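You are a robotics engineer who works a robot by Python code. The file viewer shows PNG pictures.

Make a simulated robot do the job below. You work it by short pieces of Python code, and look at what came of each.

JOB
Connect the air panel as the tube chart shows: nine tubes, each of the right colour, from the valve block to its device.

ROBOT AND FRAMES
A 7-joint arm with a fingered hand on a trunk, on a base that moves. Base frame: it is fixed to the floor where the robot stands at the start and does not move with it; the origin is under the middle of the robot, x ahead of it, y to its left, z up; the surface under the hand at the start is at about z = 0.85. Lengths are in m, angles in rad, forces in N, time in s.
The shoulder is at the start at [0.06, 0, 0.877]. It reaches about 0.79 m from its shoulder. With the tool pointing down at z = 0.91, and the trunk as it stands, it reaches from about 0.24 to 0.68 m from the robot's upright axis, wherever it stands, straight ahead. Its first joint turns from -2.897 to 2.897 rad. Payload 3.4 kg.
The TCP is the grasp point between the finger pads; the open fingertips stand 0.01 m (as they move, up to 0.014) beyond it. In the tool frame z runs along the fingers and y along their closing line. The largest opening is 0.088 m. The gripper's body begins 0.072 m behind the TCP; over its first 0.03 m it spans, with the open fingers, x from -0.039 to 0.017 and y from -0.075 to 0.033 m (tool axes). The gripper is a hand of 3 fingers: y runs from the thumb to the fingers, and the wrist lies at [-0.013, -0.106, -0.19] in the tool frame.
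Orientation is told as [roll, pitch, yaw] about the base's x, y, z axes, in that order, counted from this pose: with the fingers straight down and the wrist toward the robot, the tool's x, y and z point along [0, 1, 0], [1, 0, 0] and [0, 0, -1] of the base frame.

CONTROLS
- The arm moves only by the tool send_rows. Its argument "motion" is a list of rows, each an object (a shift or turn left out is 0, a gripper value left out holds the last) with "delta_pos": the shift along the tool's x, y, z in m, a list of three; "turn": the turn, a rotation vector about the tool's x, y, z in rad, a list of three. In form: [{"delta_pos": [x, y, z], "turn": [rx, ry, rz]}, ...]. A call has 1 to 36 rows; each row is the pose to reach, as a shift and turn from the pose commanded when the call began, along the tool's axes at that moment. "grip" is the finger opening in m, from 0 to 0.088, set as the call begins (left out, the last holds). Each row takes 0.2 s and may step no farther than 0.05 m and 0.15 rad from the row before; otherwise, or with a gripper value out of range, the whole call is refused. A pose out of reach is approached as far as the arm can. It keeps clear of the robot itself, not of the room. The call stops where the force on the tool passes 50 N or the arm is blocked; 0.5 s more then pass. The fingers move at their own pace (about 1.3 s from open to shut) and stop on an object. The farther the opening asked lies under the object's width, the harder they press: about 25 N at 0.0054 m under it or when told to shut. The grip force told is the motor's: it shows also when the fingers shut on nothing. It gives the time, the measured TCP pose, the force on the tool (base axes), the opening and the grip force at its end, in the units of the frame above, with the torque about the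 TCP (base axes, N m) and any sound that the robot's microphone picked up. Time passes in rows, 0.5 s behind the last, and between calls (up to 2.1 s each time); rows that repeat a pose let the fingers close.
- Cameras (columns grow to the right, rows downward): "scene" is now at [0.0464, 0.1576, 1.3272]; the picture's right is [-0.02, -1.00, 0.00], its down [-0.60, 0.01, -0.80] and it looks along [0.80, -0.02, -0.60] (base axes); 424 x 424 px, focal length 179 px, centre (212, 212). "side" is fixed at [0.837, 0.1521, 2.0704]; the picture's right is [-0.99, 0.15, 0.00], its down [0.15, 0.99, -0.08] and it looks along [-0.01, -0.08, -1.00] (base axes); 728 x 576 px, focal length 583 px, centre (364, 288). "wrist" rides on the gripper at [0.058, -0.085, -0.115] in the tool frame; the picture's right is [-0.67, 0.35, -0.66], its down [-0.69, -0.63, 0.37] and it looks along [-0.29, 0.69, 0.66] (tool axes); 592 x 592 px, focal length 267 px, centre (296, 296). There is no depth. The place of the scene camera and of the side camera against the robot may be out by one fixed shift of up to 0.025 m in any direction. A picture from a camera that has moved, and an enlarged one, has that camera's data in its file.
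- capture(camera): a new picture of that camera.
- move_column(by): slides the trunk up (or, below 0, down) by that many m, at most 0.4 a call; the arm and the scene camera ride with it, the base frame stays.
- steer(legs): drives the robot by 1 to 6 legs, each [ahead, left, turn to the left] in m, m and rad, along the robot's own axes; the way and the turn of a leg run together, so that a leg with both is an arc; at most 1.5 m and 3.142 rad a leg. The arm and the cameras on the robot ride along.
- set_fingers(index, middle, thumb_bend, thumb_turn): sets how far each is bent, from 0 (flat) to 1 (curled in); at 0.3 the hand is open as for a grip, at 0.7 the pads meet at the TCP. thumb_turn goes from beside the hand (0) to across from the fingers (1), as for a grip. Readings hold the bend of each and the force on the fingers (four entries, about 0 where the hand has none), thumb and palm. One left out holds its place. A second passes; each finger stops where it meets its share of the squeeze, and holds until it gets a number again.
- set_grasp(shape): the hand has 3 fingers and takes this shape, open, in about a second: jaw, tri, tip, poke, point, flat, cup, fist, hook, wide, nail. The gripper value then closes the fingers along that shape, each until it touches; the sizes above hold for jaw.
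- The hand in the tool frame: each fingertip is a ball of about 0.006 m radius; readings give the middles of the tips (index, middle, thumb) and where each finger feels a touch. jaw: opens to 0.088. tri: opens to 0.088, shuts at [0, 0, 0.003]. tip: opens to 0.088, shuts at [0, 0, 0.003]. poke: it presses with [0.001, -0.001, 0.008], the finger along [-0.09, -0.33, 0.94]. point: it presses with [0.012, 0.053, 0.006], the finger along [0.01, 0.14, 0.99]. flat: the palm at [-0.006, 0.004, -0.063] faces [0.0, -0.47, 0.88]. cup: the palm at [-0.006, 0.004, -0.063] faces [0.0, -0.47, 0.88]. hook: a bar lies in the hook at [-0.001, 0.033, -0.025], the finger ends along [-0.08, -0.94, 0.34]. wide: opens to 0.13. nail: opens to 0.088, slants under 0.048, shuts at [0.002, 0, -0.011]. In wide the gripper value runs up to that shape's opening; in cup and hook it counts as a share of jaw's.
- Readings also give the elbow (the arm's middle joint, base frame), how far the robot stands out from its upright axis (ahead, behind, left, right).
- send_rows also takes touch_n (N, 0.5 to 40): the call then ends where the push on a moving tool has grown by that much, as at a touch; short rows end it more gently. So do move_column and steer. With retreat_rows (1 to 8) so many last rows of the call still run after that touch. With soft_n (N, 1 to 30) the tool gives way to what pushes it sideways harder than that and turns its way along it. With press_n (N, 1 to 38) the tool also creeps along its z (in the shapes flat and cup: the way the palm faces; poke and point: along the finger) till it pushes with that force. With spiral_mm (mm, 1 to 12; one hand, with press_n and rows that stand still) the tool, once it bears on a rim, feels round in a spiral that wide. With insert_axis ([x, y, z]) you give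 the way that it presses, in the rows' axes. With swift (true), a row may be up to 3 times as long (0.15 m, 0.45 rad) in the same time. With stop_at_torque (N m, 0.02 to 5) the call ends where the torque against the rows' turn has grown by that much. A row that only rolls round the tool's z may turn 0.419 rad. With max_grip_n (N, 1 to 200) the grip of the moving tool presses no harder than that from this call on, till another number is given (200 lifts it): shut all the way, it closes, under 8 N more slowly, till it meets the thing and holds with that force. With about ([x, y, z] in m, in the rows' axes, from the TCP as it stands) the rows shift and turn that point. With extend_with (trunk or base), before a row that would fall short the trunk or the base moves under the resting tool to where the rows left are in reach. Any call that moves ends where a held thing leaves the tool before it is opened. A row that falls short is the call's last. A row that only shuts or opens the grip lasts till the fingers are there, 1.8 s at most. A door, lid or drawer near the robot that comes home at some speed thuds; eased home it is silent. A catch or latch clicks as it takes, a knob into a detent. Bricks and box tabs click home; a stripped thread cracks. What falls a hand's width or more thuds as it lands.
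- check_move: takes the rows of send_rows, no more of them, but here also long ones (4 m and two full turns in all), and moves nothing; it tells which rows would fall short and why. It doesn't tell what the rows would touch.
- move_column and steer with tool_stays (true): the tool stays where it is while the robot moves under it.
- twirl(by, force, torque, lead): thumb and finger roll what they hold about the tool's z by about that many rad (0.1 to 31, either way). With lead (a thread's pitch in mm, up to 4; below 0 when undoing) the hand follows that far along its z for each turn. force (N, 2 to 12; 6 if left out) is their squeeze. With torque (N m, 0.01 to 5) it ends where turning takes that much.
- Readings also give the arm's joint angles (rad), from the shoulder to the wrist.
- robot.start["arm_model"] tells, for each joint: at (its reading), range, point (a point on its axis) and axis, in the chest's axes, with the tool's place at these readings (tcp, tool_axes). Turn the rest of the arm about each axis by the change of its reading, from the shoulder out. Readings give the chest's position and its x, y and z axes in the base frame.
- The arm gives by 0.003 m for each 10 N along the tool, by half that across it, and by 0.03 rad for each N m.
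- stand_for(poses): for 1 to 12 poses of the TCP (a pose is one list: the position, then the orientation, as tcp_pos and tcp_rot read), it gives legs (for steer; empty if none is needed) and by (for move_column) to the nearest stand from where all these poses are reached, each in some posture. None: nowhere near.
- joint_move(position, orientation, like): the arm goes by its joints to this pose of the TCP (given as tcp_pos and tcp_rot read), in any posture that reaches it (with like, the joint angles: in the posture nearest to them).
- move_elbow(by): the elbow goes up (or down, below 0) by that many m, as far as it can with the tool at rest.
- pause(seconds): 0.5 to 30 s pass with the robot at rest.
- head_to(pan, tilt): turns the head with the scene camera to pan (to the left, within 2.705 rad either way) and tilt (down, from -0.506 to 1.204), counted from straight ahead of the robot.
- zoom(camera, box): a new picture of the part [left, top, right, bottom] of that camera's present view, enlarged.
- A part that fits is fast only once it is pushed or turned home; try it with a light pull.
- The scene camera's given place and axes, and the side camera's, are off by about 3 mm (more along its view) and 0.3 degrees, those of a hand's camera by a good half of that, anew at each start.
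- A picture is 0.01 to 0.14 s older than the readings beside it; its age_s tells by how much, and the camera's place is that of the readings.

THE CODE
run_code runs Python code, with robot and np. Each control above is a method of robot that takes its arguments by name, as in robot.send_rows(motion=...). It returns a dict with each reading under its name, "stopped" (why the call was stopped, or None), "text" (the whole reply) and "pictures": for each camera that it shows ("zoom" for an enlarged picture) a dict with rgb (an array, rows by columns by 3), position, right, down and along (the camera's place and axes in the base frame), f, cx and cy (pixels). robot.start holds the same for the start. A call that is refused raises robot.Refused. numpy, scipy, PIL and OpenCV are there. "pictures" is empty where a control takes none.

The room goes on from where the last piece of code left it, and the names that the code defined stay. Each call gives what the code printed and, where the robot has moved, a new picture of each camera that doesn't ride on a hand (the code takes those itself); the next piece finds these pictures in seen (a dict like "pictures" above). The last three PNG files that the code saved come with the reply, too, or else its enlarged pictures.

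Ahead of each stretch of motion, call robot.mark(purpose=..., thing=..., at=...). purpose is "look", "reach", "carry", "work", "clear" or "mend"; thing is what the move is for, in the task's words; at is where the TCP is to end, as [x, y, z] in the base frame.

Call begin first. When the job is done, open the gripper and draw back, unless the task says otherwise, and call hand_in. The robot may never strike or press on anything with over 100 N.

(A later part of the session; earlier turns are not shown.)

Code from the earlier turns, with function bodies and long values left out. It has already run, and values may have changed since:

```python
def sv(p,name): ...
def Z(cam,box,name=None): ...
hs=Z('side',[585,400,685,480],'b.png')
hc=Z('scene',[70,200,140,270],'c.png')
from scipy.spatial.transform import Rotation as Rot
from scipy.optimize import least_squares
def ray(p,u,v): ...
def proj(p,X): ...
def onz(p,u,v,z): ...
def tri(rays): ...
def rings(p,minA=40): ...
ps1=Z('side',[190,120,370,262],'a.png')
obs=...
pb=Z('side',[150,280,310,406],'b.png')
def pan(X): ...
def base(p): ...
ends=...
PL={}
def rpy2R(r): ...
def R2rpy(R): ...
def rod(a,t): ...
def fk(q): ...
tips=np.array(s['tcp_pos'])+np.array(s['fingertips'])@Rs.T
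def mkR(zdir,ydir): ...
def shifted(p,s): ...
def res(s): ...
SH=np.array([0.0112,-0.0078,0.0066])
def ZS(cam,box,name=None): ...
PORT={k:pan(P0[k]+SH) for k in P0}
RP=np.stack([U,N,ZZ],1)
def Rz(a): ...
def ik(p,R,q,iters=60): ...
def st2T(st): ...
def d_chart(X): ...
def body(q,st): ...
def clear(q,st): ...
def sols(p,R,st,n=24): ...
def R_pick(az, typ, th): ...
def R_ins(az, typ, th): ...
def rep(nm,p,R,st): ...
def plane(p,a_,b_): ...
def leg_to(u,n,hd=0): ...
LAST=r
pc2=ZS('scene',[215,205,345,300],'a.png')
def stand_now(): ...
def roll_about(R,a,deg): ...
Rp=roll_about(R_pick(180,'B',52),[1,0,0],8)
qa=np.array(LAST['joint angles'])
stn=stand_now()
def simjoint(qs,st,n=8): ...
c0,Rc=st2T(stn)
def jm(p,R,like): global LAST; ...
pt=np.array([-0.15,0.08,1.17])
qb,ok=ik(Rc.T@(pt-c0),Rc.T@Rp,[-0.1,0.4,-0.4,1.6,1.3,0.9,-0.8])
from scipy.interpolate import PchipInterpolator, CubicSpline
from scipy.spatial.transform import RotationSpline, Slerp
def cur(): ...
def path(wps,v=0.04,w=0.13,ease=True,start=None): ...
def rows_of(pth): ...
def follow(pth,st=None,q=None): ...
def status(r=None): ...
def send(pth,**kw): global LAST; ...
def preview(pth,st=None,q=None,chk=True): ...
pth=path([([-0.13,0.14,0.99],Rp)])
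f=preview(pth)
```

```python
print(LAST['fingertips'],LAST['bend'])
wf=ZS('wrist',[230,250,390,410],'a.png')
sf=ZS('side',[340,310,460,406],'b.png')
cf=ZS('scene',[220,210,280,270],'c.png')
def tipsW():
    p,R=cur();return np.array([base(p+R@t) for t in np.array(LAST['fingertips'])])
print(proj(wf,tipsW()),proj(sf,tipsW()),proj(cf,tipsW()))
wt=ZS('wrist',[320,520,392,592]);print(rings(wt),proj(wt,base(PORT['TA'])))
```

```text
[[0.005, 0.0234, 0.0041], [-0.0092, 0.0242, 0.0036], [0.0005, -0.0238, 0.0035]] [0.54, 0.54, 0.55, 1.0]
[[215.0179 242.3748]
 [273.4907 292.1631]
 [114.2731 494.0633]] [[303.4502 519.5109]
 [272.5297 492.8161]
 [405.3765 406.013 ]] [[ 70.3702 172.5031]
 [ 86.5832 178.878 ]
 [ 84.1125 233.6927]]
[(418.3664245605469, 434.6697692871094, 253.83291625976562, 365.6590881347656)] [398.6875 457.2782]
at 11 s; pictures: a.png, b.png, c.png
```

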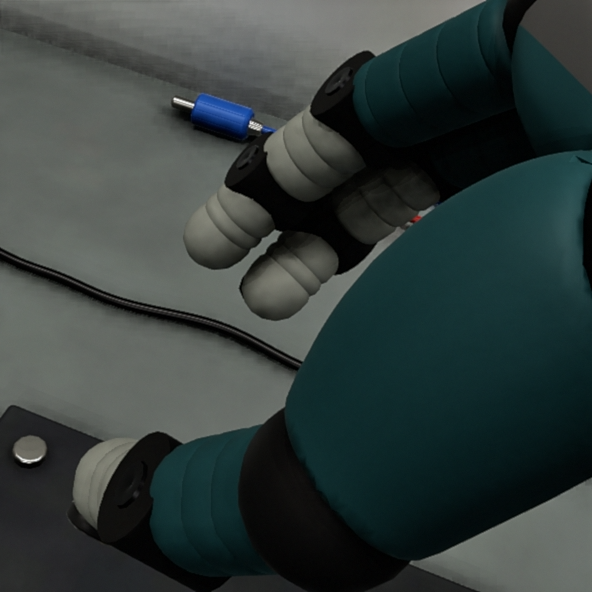

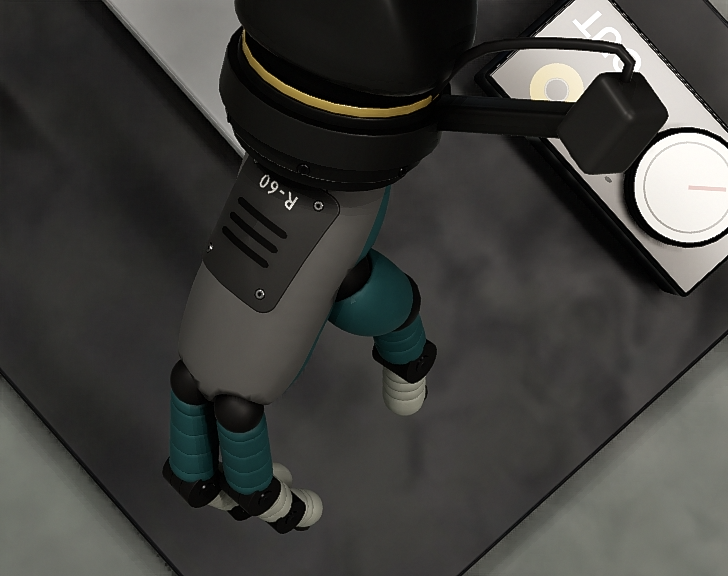

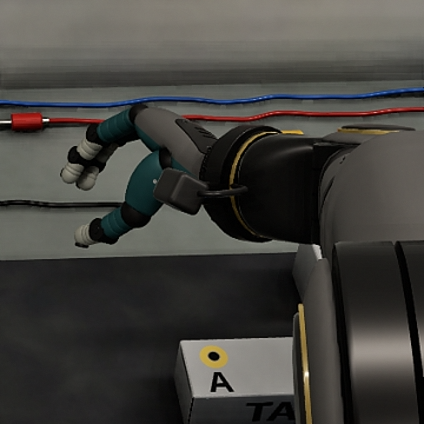

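```python
def raw(p): return shifted(p,-SH)
def slim(p): return {k:v for k,v in p.items() if k!='rgb'}
OBS=[]  # (cam, raw picture, point, u, v, sigma_rad)
def addobs(cam,p,pt,u,v,sig): OBS.append((cam,slim(p),pt,u,v,sig))
for k,o in obs.items():
    addobs('side',o[0][0],k,o[0][1],o[0][2],0.0003);addobs('scene',o[1][0],k,o[1][1],o[1][2],0.0012)
addobs('side',ps1,'VAC',324.73,97.37,0.0003)
for x in rings(pc2,15):
    k=min(PORT,key=lambda k:np.linalg.norm(proj(pc2,base(PORT[k]))-x[:2]))
    if np.linalg.norm(proj(pc2,base(PORT[k]))-x[:2])<4: addobs('scene',raw(pc2),k,x[0],x[1],0.0015)
addobs('wrist',wt,'TA',418.4,434.7,0.005)
tw=tipsW()
for i,uv in enumerate([(305,509),(274,481),(404,395)]): addobs('side',raw(sf),tw[i],*uv,0.001)
for i,uv in [(0,(143,303)),(1,(129,245))]: addobs('side',hs,tips[i],*uv,0.0018)
for i,uv in [(2,(201,370)),(1,(323,195)),(0,(290,196))]: addobs('scene',hc,tips[i],*uv,0.004)
for i,uv in [(0,(70,174)),(1,(86,180)),(2,(84,236))]: addobs('scene',raw(cf),tw[i],*uv,0.002)
for i,uv in [(0,(212,239)),(1,(272,289))]: addobs('wrist',wf,tw[i],*uv,0.003)
CAL=np.zeros(21);CAL[:3]=SH
def corr(cam,p,x=None):
    x=CAL if x is None else x
    i={'side':3,'scene':9,'wrist':15}[cam];Rc=np.stack([p['right'],p['down'],p['along']],1)
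    uu,_,vv=np.linalg.svd(Rc);Rc=uu@vv
    q=dict(p);q['position']=np.array(p['position'])+Rc@x[i:i+3]+(x[:3] if cam!='wrist' else 0)
    Rn=Rc@Rot.from_rotvec(x[i+3:i+6]).as_matrix();q['right'],q['down'],q['along']=Rn.T;return q
keys=list(PORT)
PW={k:base(PORT[k]) for k in keys}
def bundle():
    global CAL,PW
    def f(x):
        r=[];Pn={k:x[21+3*i:24+3*i] for i,k in enumerate(keys)};cache={}
        for cam,p,pt,u,v,sig in OBS:
            key=(cam,tuple(p['position']),p['f'],p['cx'],p['cy'])
            if key not in cache: cache[key]=corr(cam,p,x)
            X=Pn[pt] if isinstance(pt,str) else pt
            r+=list((proj(cache[key],X)-[u,v])/p['f']/sig)
        r+=list(x[:3]/0.015)
        for i,s_ in ((3,1),(9,1),(15,0.6)): r+=list(x[i:i+3]/(s_*np.array([.002,.002,.004])))+list(x[i+3:i+6]/(s_*0.004))
        r.append((Pn['VAC'][2]-Pn['REG'][2])/0.02)
        for a_,b_ in [('P',k) for k in ['1A','1B','2A','2B','3A','3B','4','5']]+[('TA','TB'),('PA','PB'),('GA','GB')]: r.append((Pn[a_][2]-Pn[b_][2])/0.0002)
        return np.array(r)
    s=least_squares(f,np.r_[CAL,np.concatenate([PW[k] for k in keys])],x_scale=0.002,loss='soft_l1',f_scale=2)
    CAL=s.x[:21];PW={k:s.x[21+3*i:24+3*i] for i,k in enumerate(keys)}
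    for k in keys: PORT[k]=pan(PW[k])
    print('cost',s.cost,len(s.fun),'cal',(CAL*1000).round(1));return s
s=bundle()
for k in keys: print(k,PORT[k])
def ZC(cam,box,name=None):
    p=Z(cam,box,name);q=corr(cam,p);q['raw']=slim(p);q['cam']=cam;return q
for k,(q,t,f) in ends.items():
    T=pan(onz(corr('side',q),*t,0.858));F=pan(onz(corr('side',q),*f,0.858));PL[k]=(T,F);print(k,T,F)
```

```text
cost 5.339013485941427 159 cal [ 8.6 -9.8  9.1 -0.7  0.5 -1.1 -4.6 -1.9 -2.3  0.1 -0.3  2.3  1.1  0.9 -0.3  0.2  0.5  0.5 -0.3  0.2  0.6]
REG [-0.0989  0.0109  0.9033]
P [0.0005 0.0007 0.8925]
1A [0.0345 0.0008 0.8925]
1B [0.0687 0.0008 0.8925]
2A [0.103  0.0008 0.8925]
2B [0.1371 0.0009 0.8925]
3A [0.1712 0.001  0.8925]
3B [0.2052 0.001  0.8925]
4 [0.2394 0.001  0.8925]
5 [0.2735 0.0011 0.8925]
TA [-0.0438  0.0889  0.8986]
TB [0.0667 0.0891 0.8986]
PA [0.0614 0.1794 0.9134]
PB [0.172  0.1796 0.9134]
GA [0.1769 0.0892 0.8985]
GB [0.2877 0.0895 0.8985]
BL [0.3725 0.1798 0.9139]
VAC [0.3997 0.0101 0.9033]
bA_R [ 0.0399 -0.0846  0.858 ] [-0.0034 -0.0889  0.858 ]
bB_R [ 0.055  -0.1751  0.858 ] [ 0.011  -0.1753  0.858 ]
kA_R [ 0.0629 -0.2101  0.858 ] [ 0.0189 -0.2129  0.858 ]
bA_L [-0.443  -0.1333  0.858 ] [-0.3999 -0.1294  0.858 ]
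bB_L [-0.4306 -0.1759  0.858 ] [-0.3864 -0.1767  0.858 ]
kA_L [-0.4212 -0.2429  0.858 ] [-0.3779 -0.241   0.858 ]
kB_R [0.6194 0.2667 0.858 ] [0.5755 0.2676 0.858 ]
y_R [0.5367 0.3425 0.858 ] [0.4924 0.3429 0.858 ]
rA_R [0.4589 0.317  0.858 ] [0.4152 0.3177 0.858 ]
rB_R [0.3189 0.3816 0.858 ] [0.2751 0.381  0.858 ]
bC_R [0.2574 0.4027 0.858 ] [0.2139 0.4034 0.858 ]
kB_L [0.1347 0.2665 0.858 ] [0.1788 0.2662 0.858 ]
y_L [0.0529 0.342  0.858 ] [0.0956 0.3415 0.858 ]
kC_R [0.0775 0.2772 0.858 ] [0.0345 0.2775 0.858 ]
rA_L [-0.0248  0.3123  0.858 ] [0.0181 0.3124 0.858 ]
rB_L [-0.1653  0.3719  0.858 ] [-0.1221  0.3731  0.858 ]
bC_L [-0.2268  0.3995  0.858 ] [-0.1836  0.4005  0.858 ]
kC_L [-0.4069  0.2749  0.858 ] [-0.3635  0.2751  0.858 ]
at 11 s; pictures: none, as the robot has not moved
```

```python
def drive(u,n,hd=0,**kw):
    global LAST
    r=robot.steer(legs=[leg_to(u,n,hd)],**kw);LAST=r;status(r);print('stand',np.array(stand_now()));return r
robot.mark(purpose='reach',thing='red tube',at=list(base([-0.13,0.32,0.99])))
r=drive(-0.10,-0.31,-0.0145)
```

```text
t 12.5 stop None | tcp [-0.131   0.3224  0.9906] F [-0.2  1.  -0.3] T [ 0.   -0.01 -0.04] w 0.0345 gf 0.0 ff [0.1, 0.1, 0.0, 0.0, 0.1, 0.0]
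   q [-0.033, 0.745, -0.302, 1.543, 1.653, 0.799, -1.199] elb [-0.09  -0.049  1.287] trunk [-0.59, 0.0] chest z 1.1168 clr 0.135
stand [-0.0994 -0.3136 -0.0125  0.2408]
at 13 s; pictures: scene, side
```

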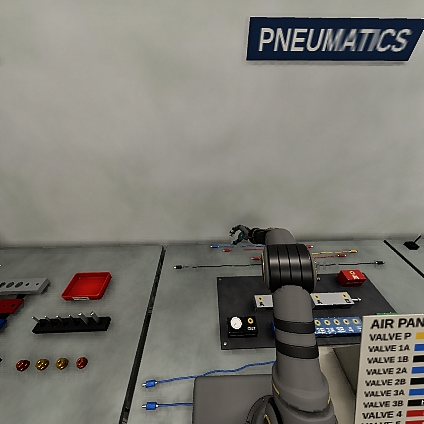

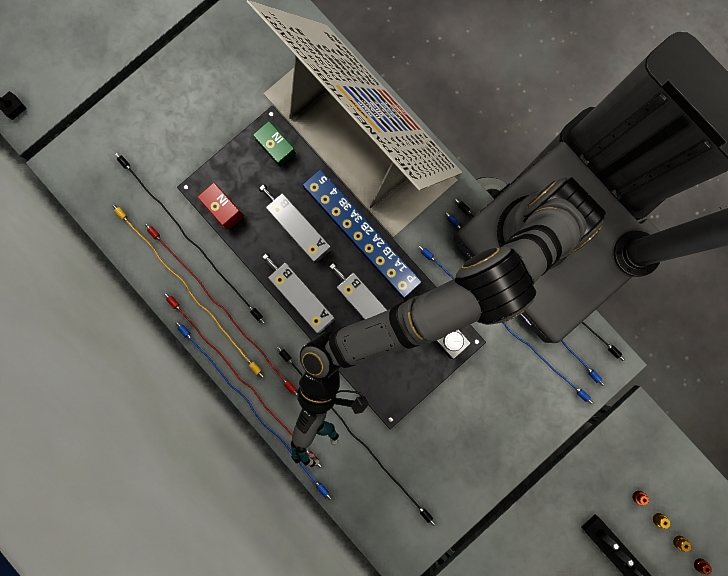

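```python
STEM=0.0115;SLV=0.025;PLEN=0.0435
def grasp_pose(T,a,typ,th=52,roll=8,r0=0.0044,s0=0.016):
    a=np.array(a,float);a/=np.linalg.norm(a);az=np.degrees(np.arctan2(a[1],a[0]))
    R=R_pick(az,typ,th);ah=np.array([np.cos(np.radians(az)),np.sin(np.radians(az)),0])
    R1=roll_about(R,ah,roll)
    if R1[2,1]*roll<0: R1=roll_about(R,ah,-roll)
    ax=np.cross(ah,a)
    if np.linalg.norm(ax)>1e-6: R1=Rot.from_rotvec(ax/np.linalg.norm(ax)*np.arcsin(np.linalg.norm(ax))).as_matrix()@R1
    sg=1 if typ=='B' else -1;t=np.radians(th)
    at=np.array([sg*np.sin(t),0,np.cos(t)]);rt=np.array([-sg*np.cos(t),0,np.sin(t)])
    tip_t=(s0+STEM)*at+r0*rt
    return np.array(T)-R1@tip_t,R1,tip_t,at
T,F=PL['rA_L'];pg_,Rg,tip_t,a_t=grasp_pose(T,T-F,'B');print(pg_,Rg)
pth=path([(pg_+[0,0,0.03],Rg)]);f=preview(pth)
robot.mark(purpose='reach',thing='red tube',at=list(base(pg_)))
r=send(pth)
wv=ZC('wrist',[200,250,400,450],'a.png')
print(proj(wv,[base(T),base(F)]))
```

```text
[0.0027 0.3117 0.8624] [[-0.7878 -0.0024 -0.6159]
 [-0.0876  0.9903  0.1082]
 [ 0.6097  0.1392 -0.7803]]
6 rows; ok True min clr 0.070 end q [ 0.25  1.12 -0.33  1.24  1.66  1.03 -1.33] max dq 0.09
every row is in reach
fingertips at the last pose, as now bent (base frame): [[1.033, 0.245, 0.896], [1.041, 0.237, 0.888], [0.996, 0.215, 0.887]]
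t 14.2 stop None | tcp [0.0024 0.3109 0.8926] F [ 0.6 -0.7  0.3] T [0.01 0.01 0.02] w 0.0345 gf 0.0 ff [0.0, 0.1, 0.0, 0.1, 0.0, 0.0]
   q [0.271, 1.112, -0.307, 1.246, 1.642, 1.019, -1.332] elb [-0.019 -0.017  1.204] trunk [-0.59, 0.0] chest z 1.1168 clr 0.067
   > joints allow a turn about the tool's z of: [1.745, -0.698]
[[116.2256 340.9805]
 [293.0437 413.341 ]]
at 14 s; pictures: scene, side, a.png
```

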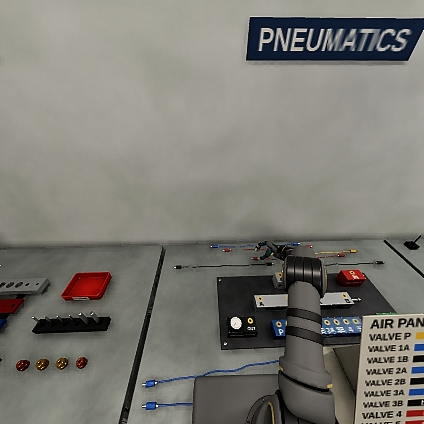

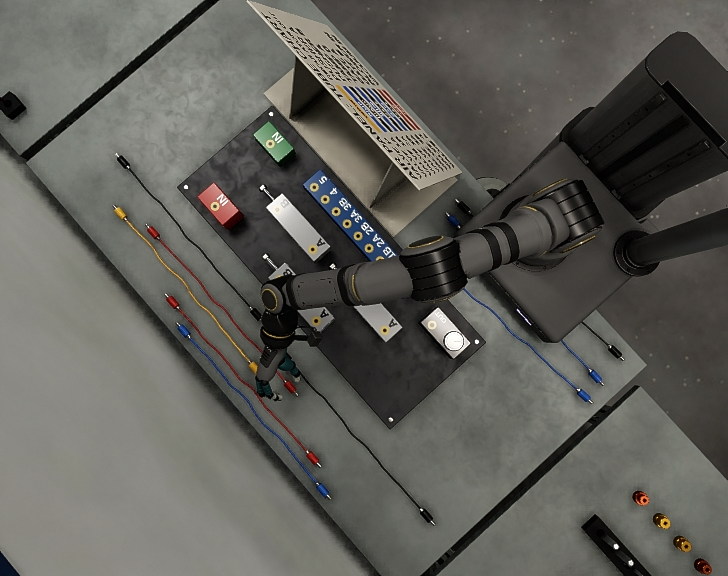

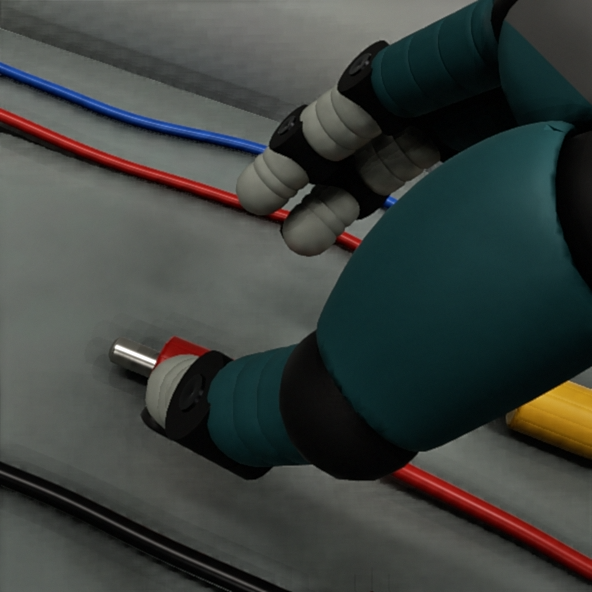

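```python
sv_=ZC('side',[235,335,325,407],'a.png')
print(sv_['f'],proj(sv_,[base(T),base(F)]),proj(sv_,tipsW()))
X,e=tri([ray(wv,112,349),ray(corr('side',pb),672,526)]);print(pan(X),e)
print(pan(onz(wv,112,349,0.858)))
wv2=ZC('wrist',[220,340,290,410],'b.png')
```

```text
4665.5 [[505.5378 482.3746]
 [396.5267 357.5393]] [[368.619  494.3012]
 [338.8543 465.1851]
 [503.7487 350.465 ]]
[-0.0253  0.3124  0.8548] [np.float64(0.0005509711207671598), np.float64(0.0005509711207666354)]
[-0.0246  0.3099  0.858 ]
at 14 s; pictures: a.png, b.png
```

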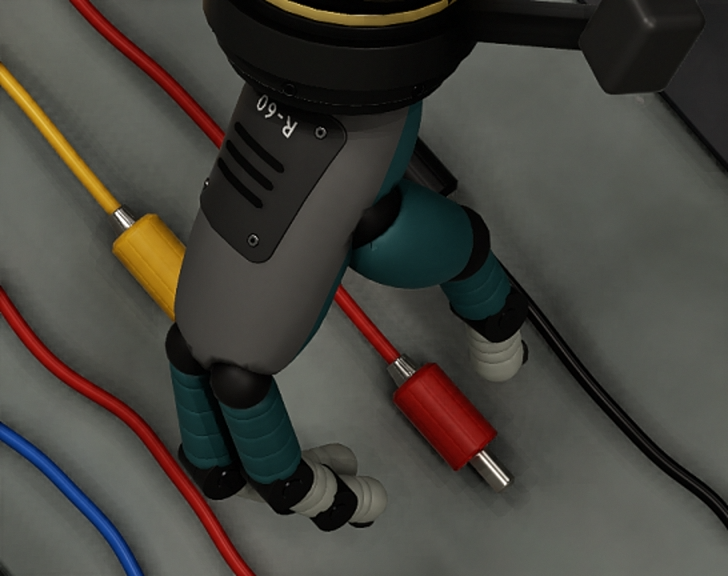

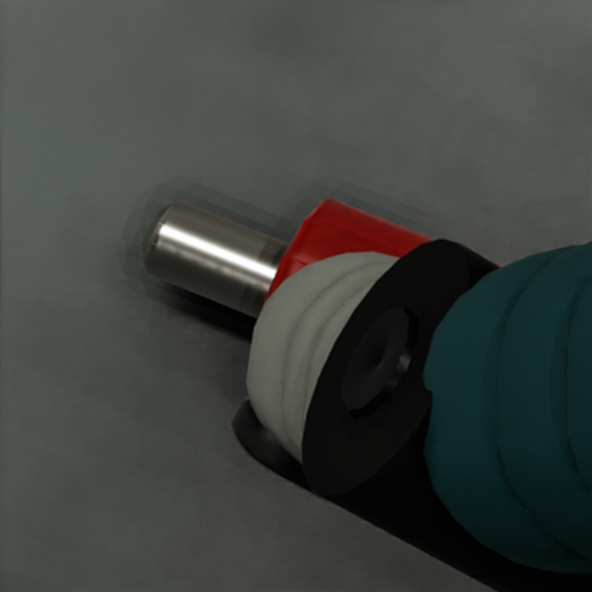

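```python
T=np.array([-0.0248,0.3105,0.858]);pg_,Rg,tip_t,a_t=grasp_pose(T,[-1,0,0],'B');print(pg_)
pth=[(pg_+[0,0,h],Rg) for h in (0.022,0.014,0.008,0.005,0.003,0.002,0.001,0.0,-0.001,-0.002,-0.003)]
r=send(pth,touch_n=2.5)
print([pan(t) for t in tipsW()])
wv=ZC('wrist',[220,270,360,410],'a.png')
```

```text
[0.0027 0.3099 0.8624]
t 16.9 stop stopped in row 10: the force on the tool changed by as much as was asked; the commanded pose now lies on the row's line, as far along as the tool got | tcp [0.0038 0.3099 0.8637] F [-0.5 -0.2  2.2] T [-0.05  0.01  0.03] w 0.0343 gf 0.0 ff [0.1, 0.0, 0.1, 0.0, 1.7, 0.0]
   q [0.291, 1.19, -0.283, 1.203, 1.665, 1.005, -1.375] elb [-0.013 -0.012  1.182] trunk [-0.59, 0.0] chest z 1.1166 clr 0.061
   > touch: [-, -, [-0.0044, -0.026, 0.0092]]
   > joints allow a turn about the tool's z of: [1.745, -0.524]
   > stopped in row 10: the force on the tool changed by as much as was asked; the commanded pose now lies on the row's line, as far along as the tool got
[array([-0.0027,  0.333 ,  0.8668]), array([0.008 , 0.3353, 0.8589]), array([0.001 , 0.2868, 0.8596])]
at 17 s; pictures: scene, side, a.png
```

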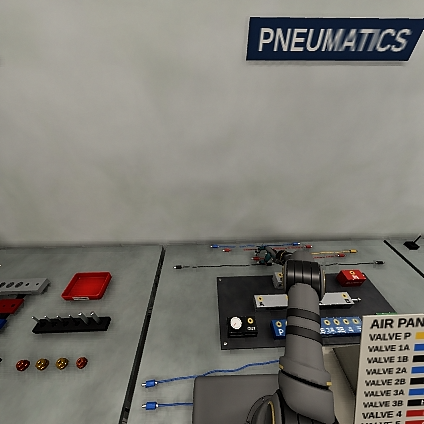

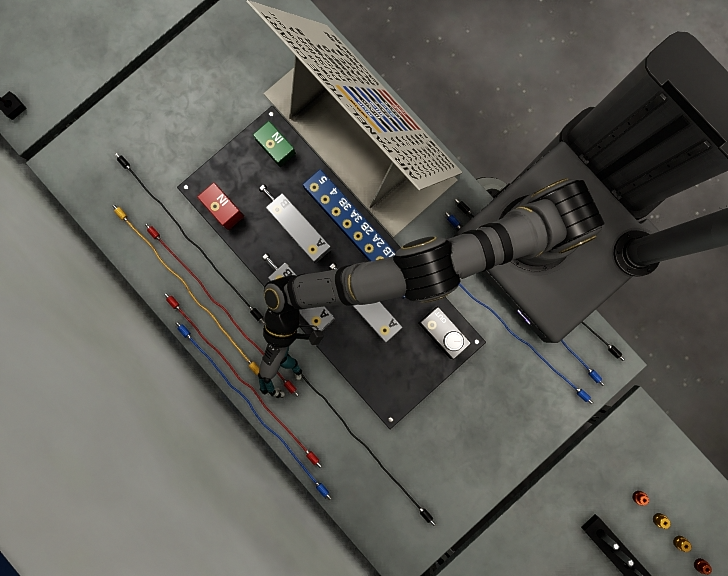

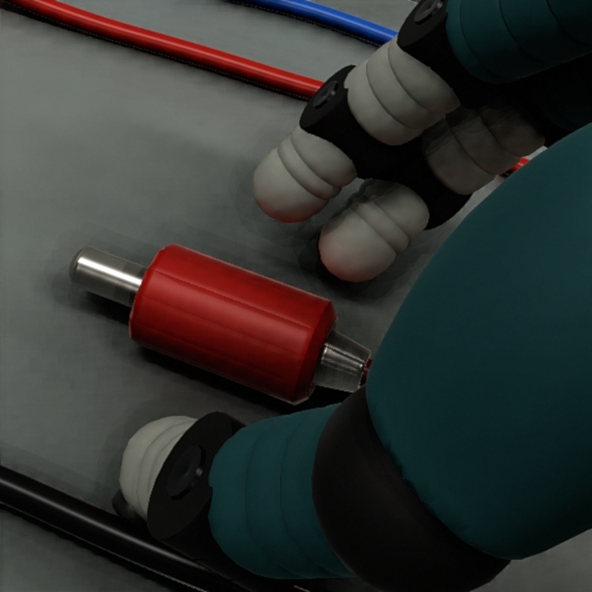

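```python
w_open=wv
p,R=cur()
pth=[(p+[0,0,0.0006],R)]*3
r=send(pth,grip=0.0)
print(r['fingertips'],[pan(t) for t in tipsW()])
wv=ZC('wrist',[220,270,360,410],'a.png')
sv_=ZC('side',[245,350,325,414],'b.png')
```

```text
t 18.9 stop None | tcp [0.0027 0.3086 0.8675] F [-0.7  1.2  6.4] T [0.03 0.09 0.01] w 0.0025 gf 25.1 ff [15.1, 7.7, 0.0, 0.0, 19.7, 0.0]
   q [0.291, 1.183, -0.281, 1.204, 1.665, 1.009, -1.374] elb [-0.012 -0.012  1.186] trunk [-0.59, 0.0] chest z 1.1167 clr 0.061
   > mean force: [-0.15, 0.48, 3.83]
   > touch: [[0.0022, 0.0037, 0.0076], [-0.0121, 0.0049, 0.0027], [-0.0013, -0.0072, 0.0055]]
   > joints allow a turn about the tool's z of: [1.745, -0.524]
[[0.0054, 0.0025, 0.0023], [-0.0128, 0.0083, 0.0032], [0.0021, -0.0079, 0.0014]] [array([-0.003 ,  0.3108,  0.8694]), array([0.0108, 0.3183, 0.8584]), array([0.0002, 0.3007, 0.8665])]
at 19 s; pictures: scene, side, a.png, b.png
```

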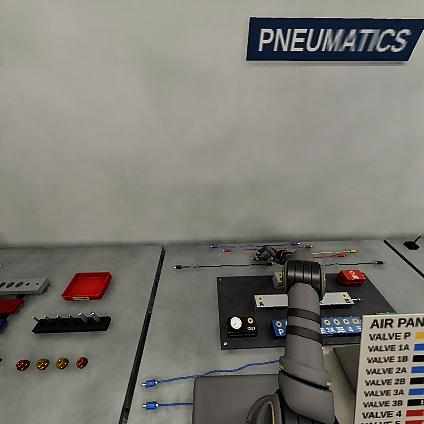

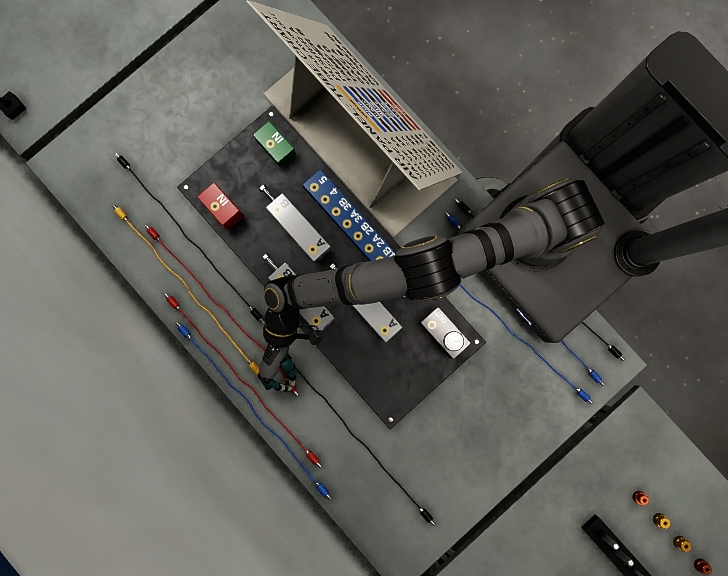

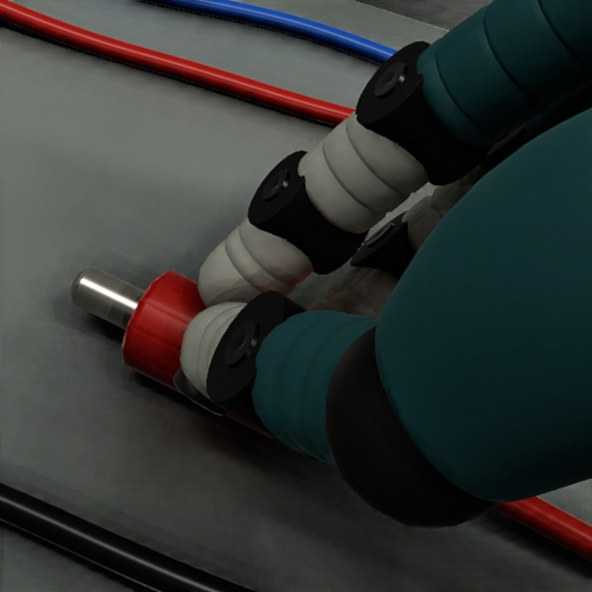

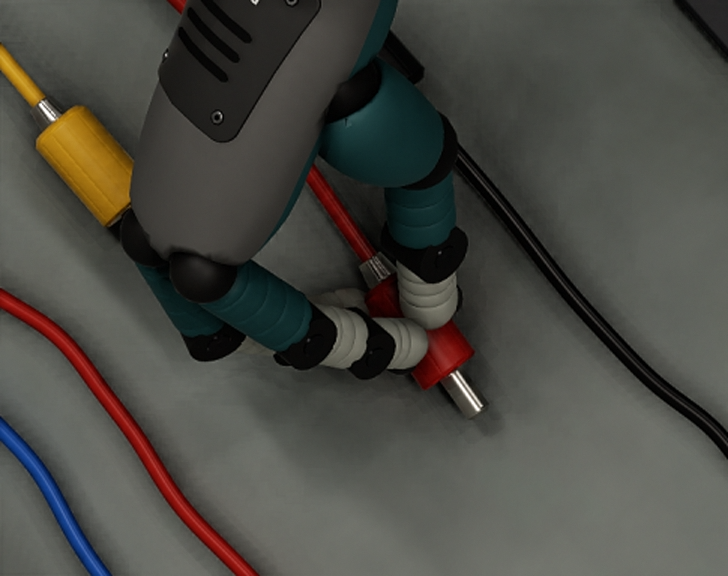

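```python
p,R=cur()
robot.mark(purpose='mend',thing='red tube',at=list(base(p+[0,0,0.03])))
Rn=roll_about(R_pick(180,'B',52),[1,0,0],-3)
r=send([(p+[0,0,0.002],R),(p+[0,0,0.006],R)]+path([(p+[0,0,0.03],Rn)],v=0.012,start=(p+[0,0,0.006],R)),grip=0.034)
r=robot.set_grasp(shape='tip');LAST=r;status(r);print(r['fingertips'],r['bend'])
wv=ZC('wrist',[190,230,410,450],'a.png')
sv_=ZC('side',[235,335,325,407],'b.png')
```

```text
t 20.7 stop None | tcp [0.0038 0.3087 0.8941] F [-0.4 -0.3  0.1] T [ 0.01 -0.01  0.02] w 0.0336 gf 0.1 ff [0.0, 0.0, 0.1, 0.0, 0.0, 0.0]
   q [0.22, 1.15, -0.393, 1.103, 1.442, 1.045, -0.983] elb [-0.024 -0.012  1.194] trunk [-0.59, 0.0] chest z 1.1166 clr 0.074
   > joints allow a turn about the tool's z of: [1.396, -0.524]
t 21.6 stop None | tcp [0.0037 0.3088 0.894 ] F [0.1 0.4 0.3] T [-0.07 -0.    0.  ] w 0.0815 gf 0.1 ff [0.1, 0.0, 0.1, 0.1, 0.0, 0.1]
   q [0.22, 1.15, -0.391, 1.103, 1.442, 1.045, -0.983] elb [-0.024 -0.012  1.194] trunk [-0.59, 0.0] chest z 1.1166 clr 0.074
[[0.0012, 0.0485, 0.0025], [-0.007, -0.0031, -0.0359], [-0.0008, -0.0493, 0.0019]] [0.32, 0.9, 0.33, 0.98]
at 22 s; pictures: scene, side, a.png, b.png
```

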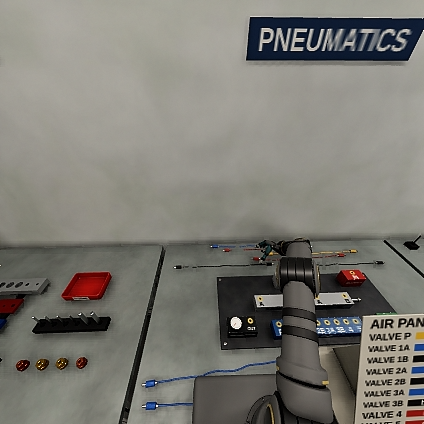

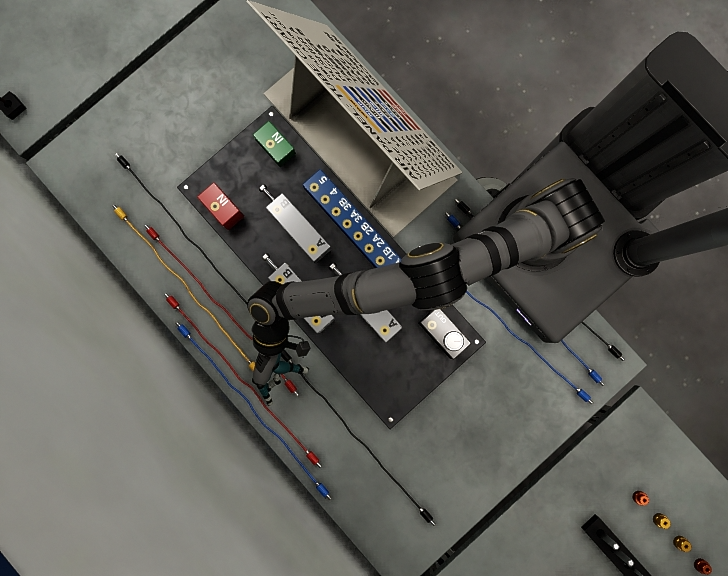

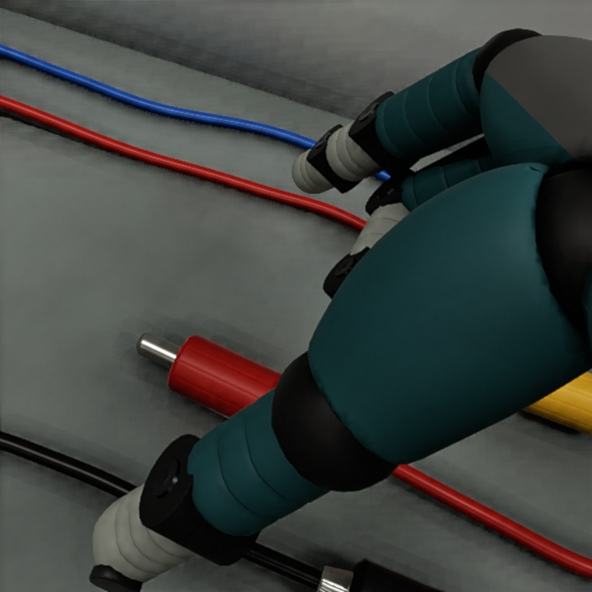

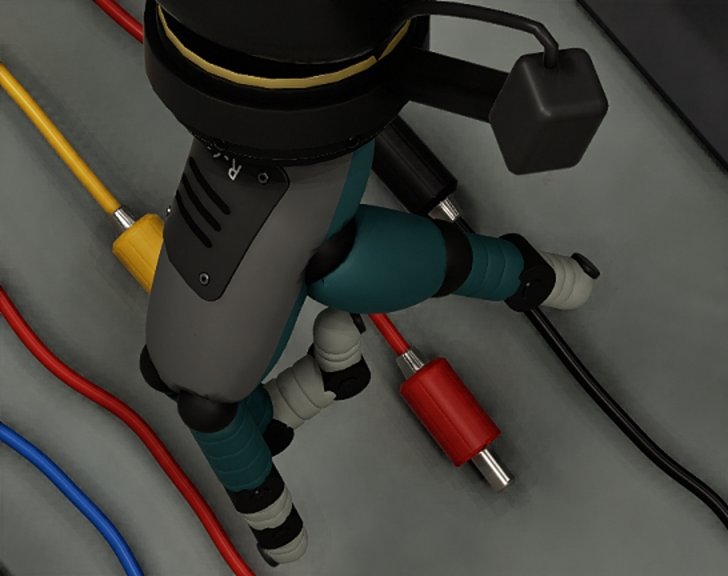

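```python
print(proj(sv_,tipsW()))
T1=pan(onz(sv_,503,484,0.858));F1=pan(onz(sv_,406,353,0.858));print(T1,F1,pan(onz(wv,138,342,0.858)))
T=np.array([-0.0247,0.3097,0.858]);a=T1-F1
pg_,Rg,tip_t,a_t=grasp_pose(T,a,'B',roll=-2,r0=0.0025,s0=0.014);print(pg_,Rg)
p,R=cur()
pth=[(pg_+[0,0,h],Rg) for h in (0.030,0.026,0.022,0.018,0.014,0.010,0.006,0.004,0.0025,0.0015,0.0005,-0.0005,-0.0015,-0.0025)]
robot.mark(purpose='reach',thing='red tube',at=list(base(pg_)))
r=send(pth,grip=0.032,touch_n=2.0)
print(r['fingertips'],[pan(t) for t in tipsW()])
wv=ZC('wrist',[220,270,360,410],'a.png')
sv_=ZC('side',[245,350,325,414],'b.png')
```

```text
[[288.2629 536.5578]
 [344.2283 323.032 ]
 [573.7248 274.3843]]
[-0.0247  0.313   0.858 ] [0.0174 0.3098 0.858 ] [-0.0267  0.3118  0.858 ]
[0.0007 0.3078 0.8605] [[-0.784   0.0774 -0.6159]
 [ 0.0825  0.9964  0.0203]
 [ 0.6153 -0.0349 -0.7875]]
t 25.4 stop stopped in row 14: the force on the tool changed by as much as was asked; the commanded pose now lies on the row's line, as far along as the tool got | tcp [0.0004 0.3083 0.8609] F [ 0.3 -0.8  2.1] T [ 0.05 -0.01  0.02] w 0.0319 gf 0.1 ff [2.1, 0.0, 0.0, 0.0, 0.0, 0.0]
   q [0.232, 1.175, -0.332, 1.183, 1.543, 0.941, -1.096] elb [-0.025 -0.011  1.188] trunk [-0.59, 0.0] chest z 1.1166 clr 0.073
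   > touch: [[-0.0041, 0.0232, 0.0089], -, -]
   > joints allow a turn about the tool's z of: [1.571, -0.698]
   > stopped in row 14: the force on the tool changed by as much as was asked; the commanded pose now lies on the row's line, as far along as the tool got
[[0.0, 0.0219, 0.003], [-0.0073, -0.0028, -0.0405], [0.0001, -0.0214, 0.0034]] [array([0.0003, 0.3302, 0.8578]), array([0.0309, 0.304 , 0.8883]), array([-0.0035,  0.287 ,  0.8591])]
at 25 s; pictures: scene, side, a.png, b.png
```

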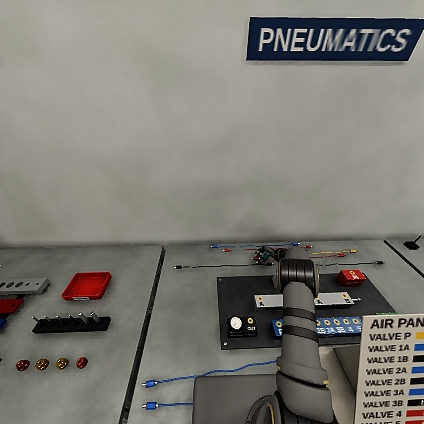

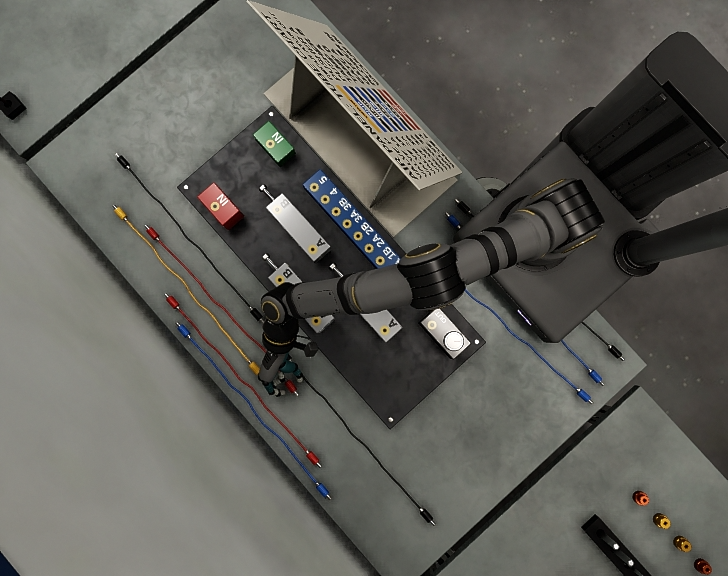

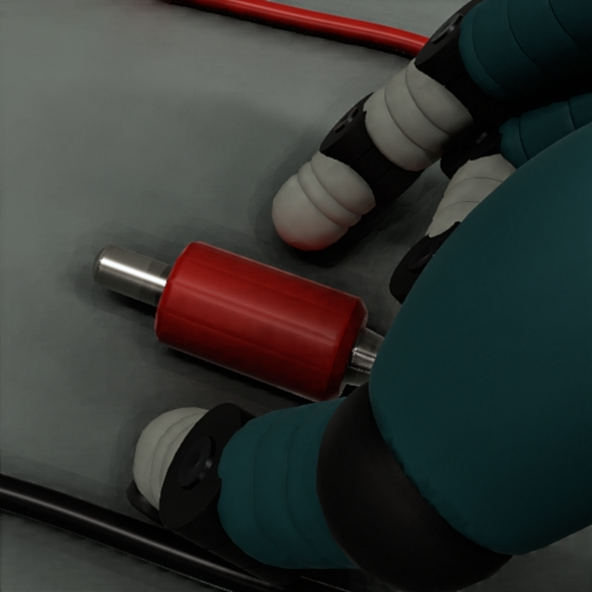

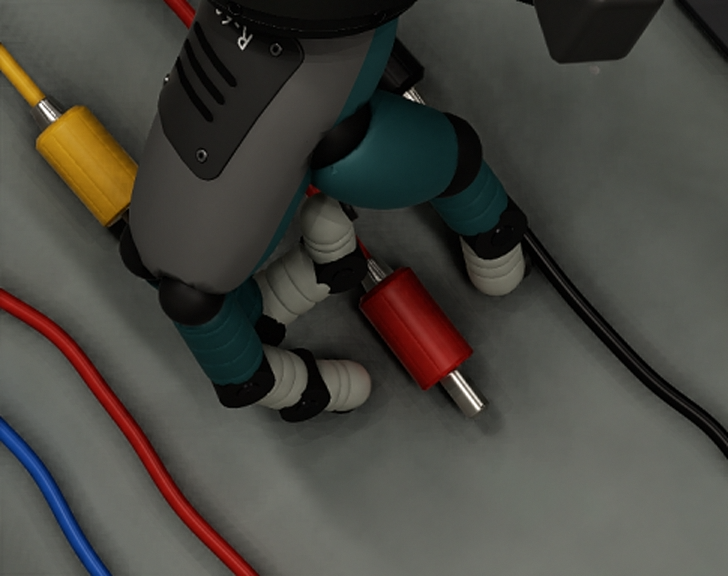

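```python
p,R=cur()
r=send([(p+[0,0.001,0.0],R)]*2,grip=0.0)
print(r['fingertips'],[pan(t) for t in tipsW()])
wv=ZC('wrist',[220,270,360,410],'a.png')
sv_=ZC('side',[245,350,325,414],'b.png')
```

```text
t 26.4 stop None | tcp [0.0003 0.3086 0.8609] F [-0.8  0.9  1.2] T [ 0.04  0.   -0.01] w 0.0137 gf 0.0 ff [1.6, 0.0, 0.0, 0.0, 0.4, 0.0]
   q [0.232, 1.175, -0.332, 1.183, 1.541, 0.941, -1.093] elb [-0.024 -0.009  1.19 ] trunk [-0.59, 0.0] chest z 1.1166 clr 0.072
   > touch: [[-0.0025, 0.0126, 0.0077], -, [-0.0003, -0.0059, 0.0027]]
   > joints allow a turn about the tool's z of: [1.571, -0.698]
[[-0.0003, 0.0139, 0.0034], [-0.0073, -0.0028, -0.0405], [0.0002, -0.0132, 0.0032]] [array([-0.0004,  0.3225,  0.8575]), array([0.0309, 0.3043, 0.8883]), array([-0.0029,  0.2955,  0.859 ])]
at 26 s; pictures: scene, side, a.png, b.png
```

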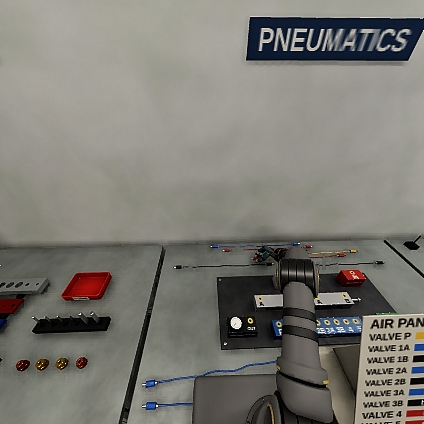

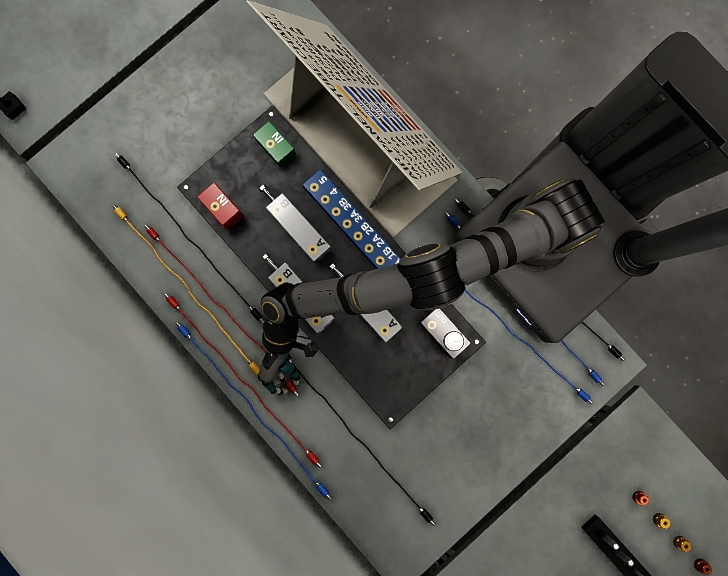

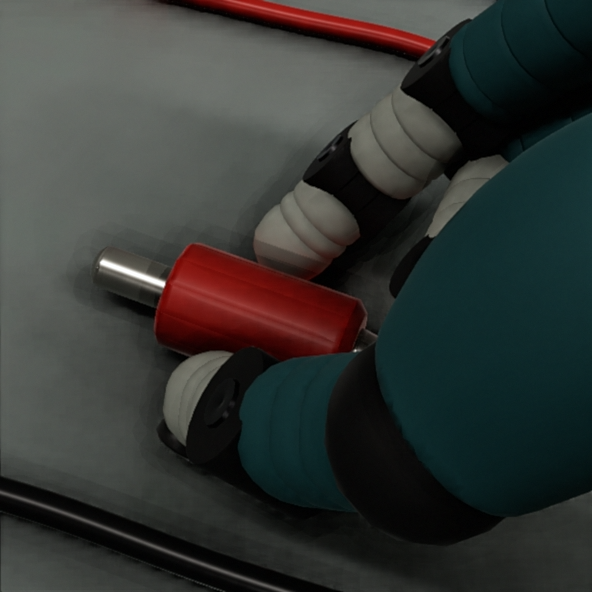

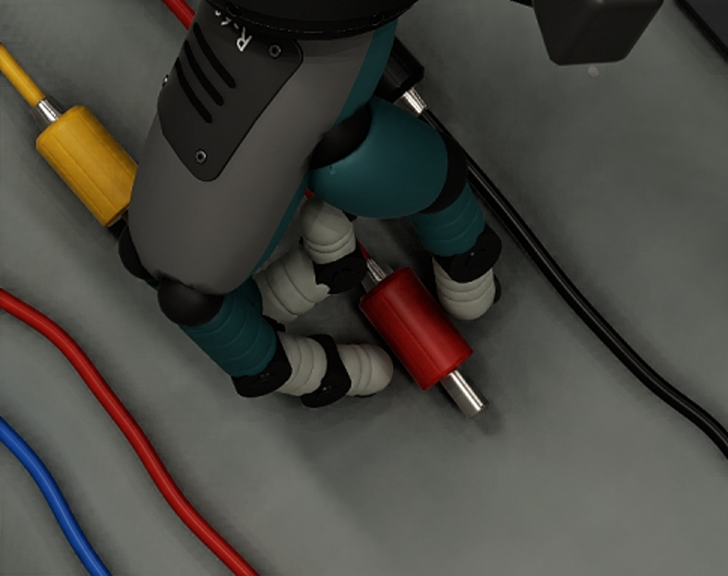

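```python
p,R=cur()
r=send([(p,R)]*3,grip=0.0)
print(r['fingertips'])
if r['gripper_width']>0.009 and r['grasp_force']>8:
    robot.mark(purpose='carry',thing='red tube',at=list(base(p+[-0.02,0,0.04])))
    r=send(path([(p+[-0.003,0,0.012],R),(p+[-0.02,0,0.04],R)],v=0.015))
    print(r['fingertips'])
wv=ZC('wrist',[220,270,360,410],'a.png')
sv_=ZC('side',[245,350,325,414],'b.png')
```

```text
t 27.3 stop None | tcp [0.0002 0.3085 0.8607] F [-0.3 -0.1 -0.6] T [0.03 0.01 0.  ] w 0.0105 gf 11.2 ff [10.6, 0.1, 0.1, 0.0, 10.4, 0.0]
   q [0.23, 1.175, -0.332, 1.183, 1.541, 0.941, -1.093] elb [-0.024 -0.011  1.187] trunk [-0.59, 0.0] chest z 1.1166 clr 0.073
   > mean force: [-0.04, 0.01, 0.42]
   > touch: [[-0.0002, 0.0075, 0.0028], -, [0.0001, -0.0071, 0.0017]]
   > joints allow a turn about the tool's z of: [1.571, -0.698]
[[0.0014, 0.0116, 0.0032], [-0.0068, -0.0028, -0.0444], [-0.0007, -0.0108, 0.0032]]
t 28.7 stop None | tcp [-0.0192  0.3091  0.8999] F [0.4 0.4 0.7] T [0.01 0.   0.02] w 0.0105 gf 10.8 ff [10.3, 0.0, 0.1, 0.0, 10.3, 0.0]
   q [0.18, 1.045, -0.339, 1.283, 1.506, 0.93, -1.051] elb [-0.039 -0.017  1.22 ] trunk [-0.59, 0.0] chest z 1.1166 clr 0.086
   > touch: [[0.0001, 0.008, 0.0032], -, [-0.0001, -0.0071, 0.0029]]
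   > joints allow a turn about the tool's z of: [1.571, -0.873]
[[0.0014, 0.0116, 0.0032], [-0.0076, -0.0021, -0.0492], [-0.0007, -0.0108, 0.0032]]
at 29 s; pictures: scene, side, a.png, b.png
```

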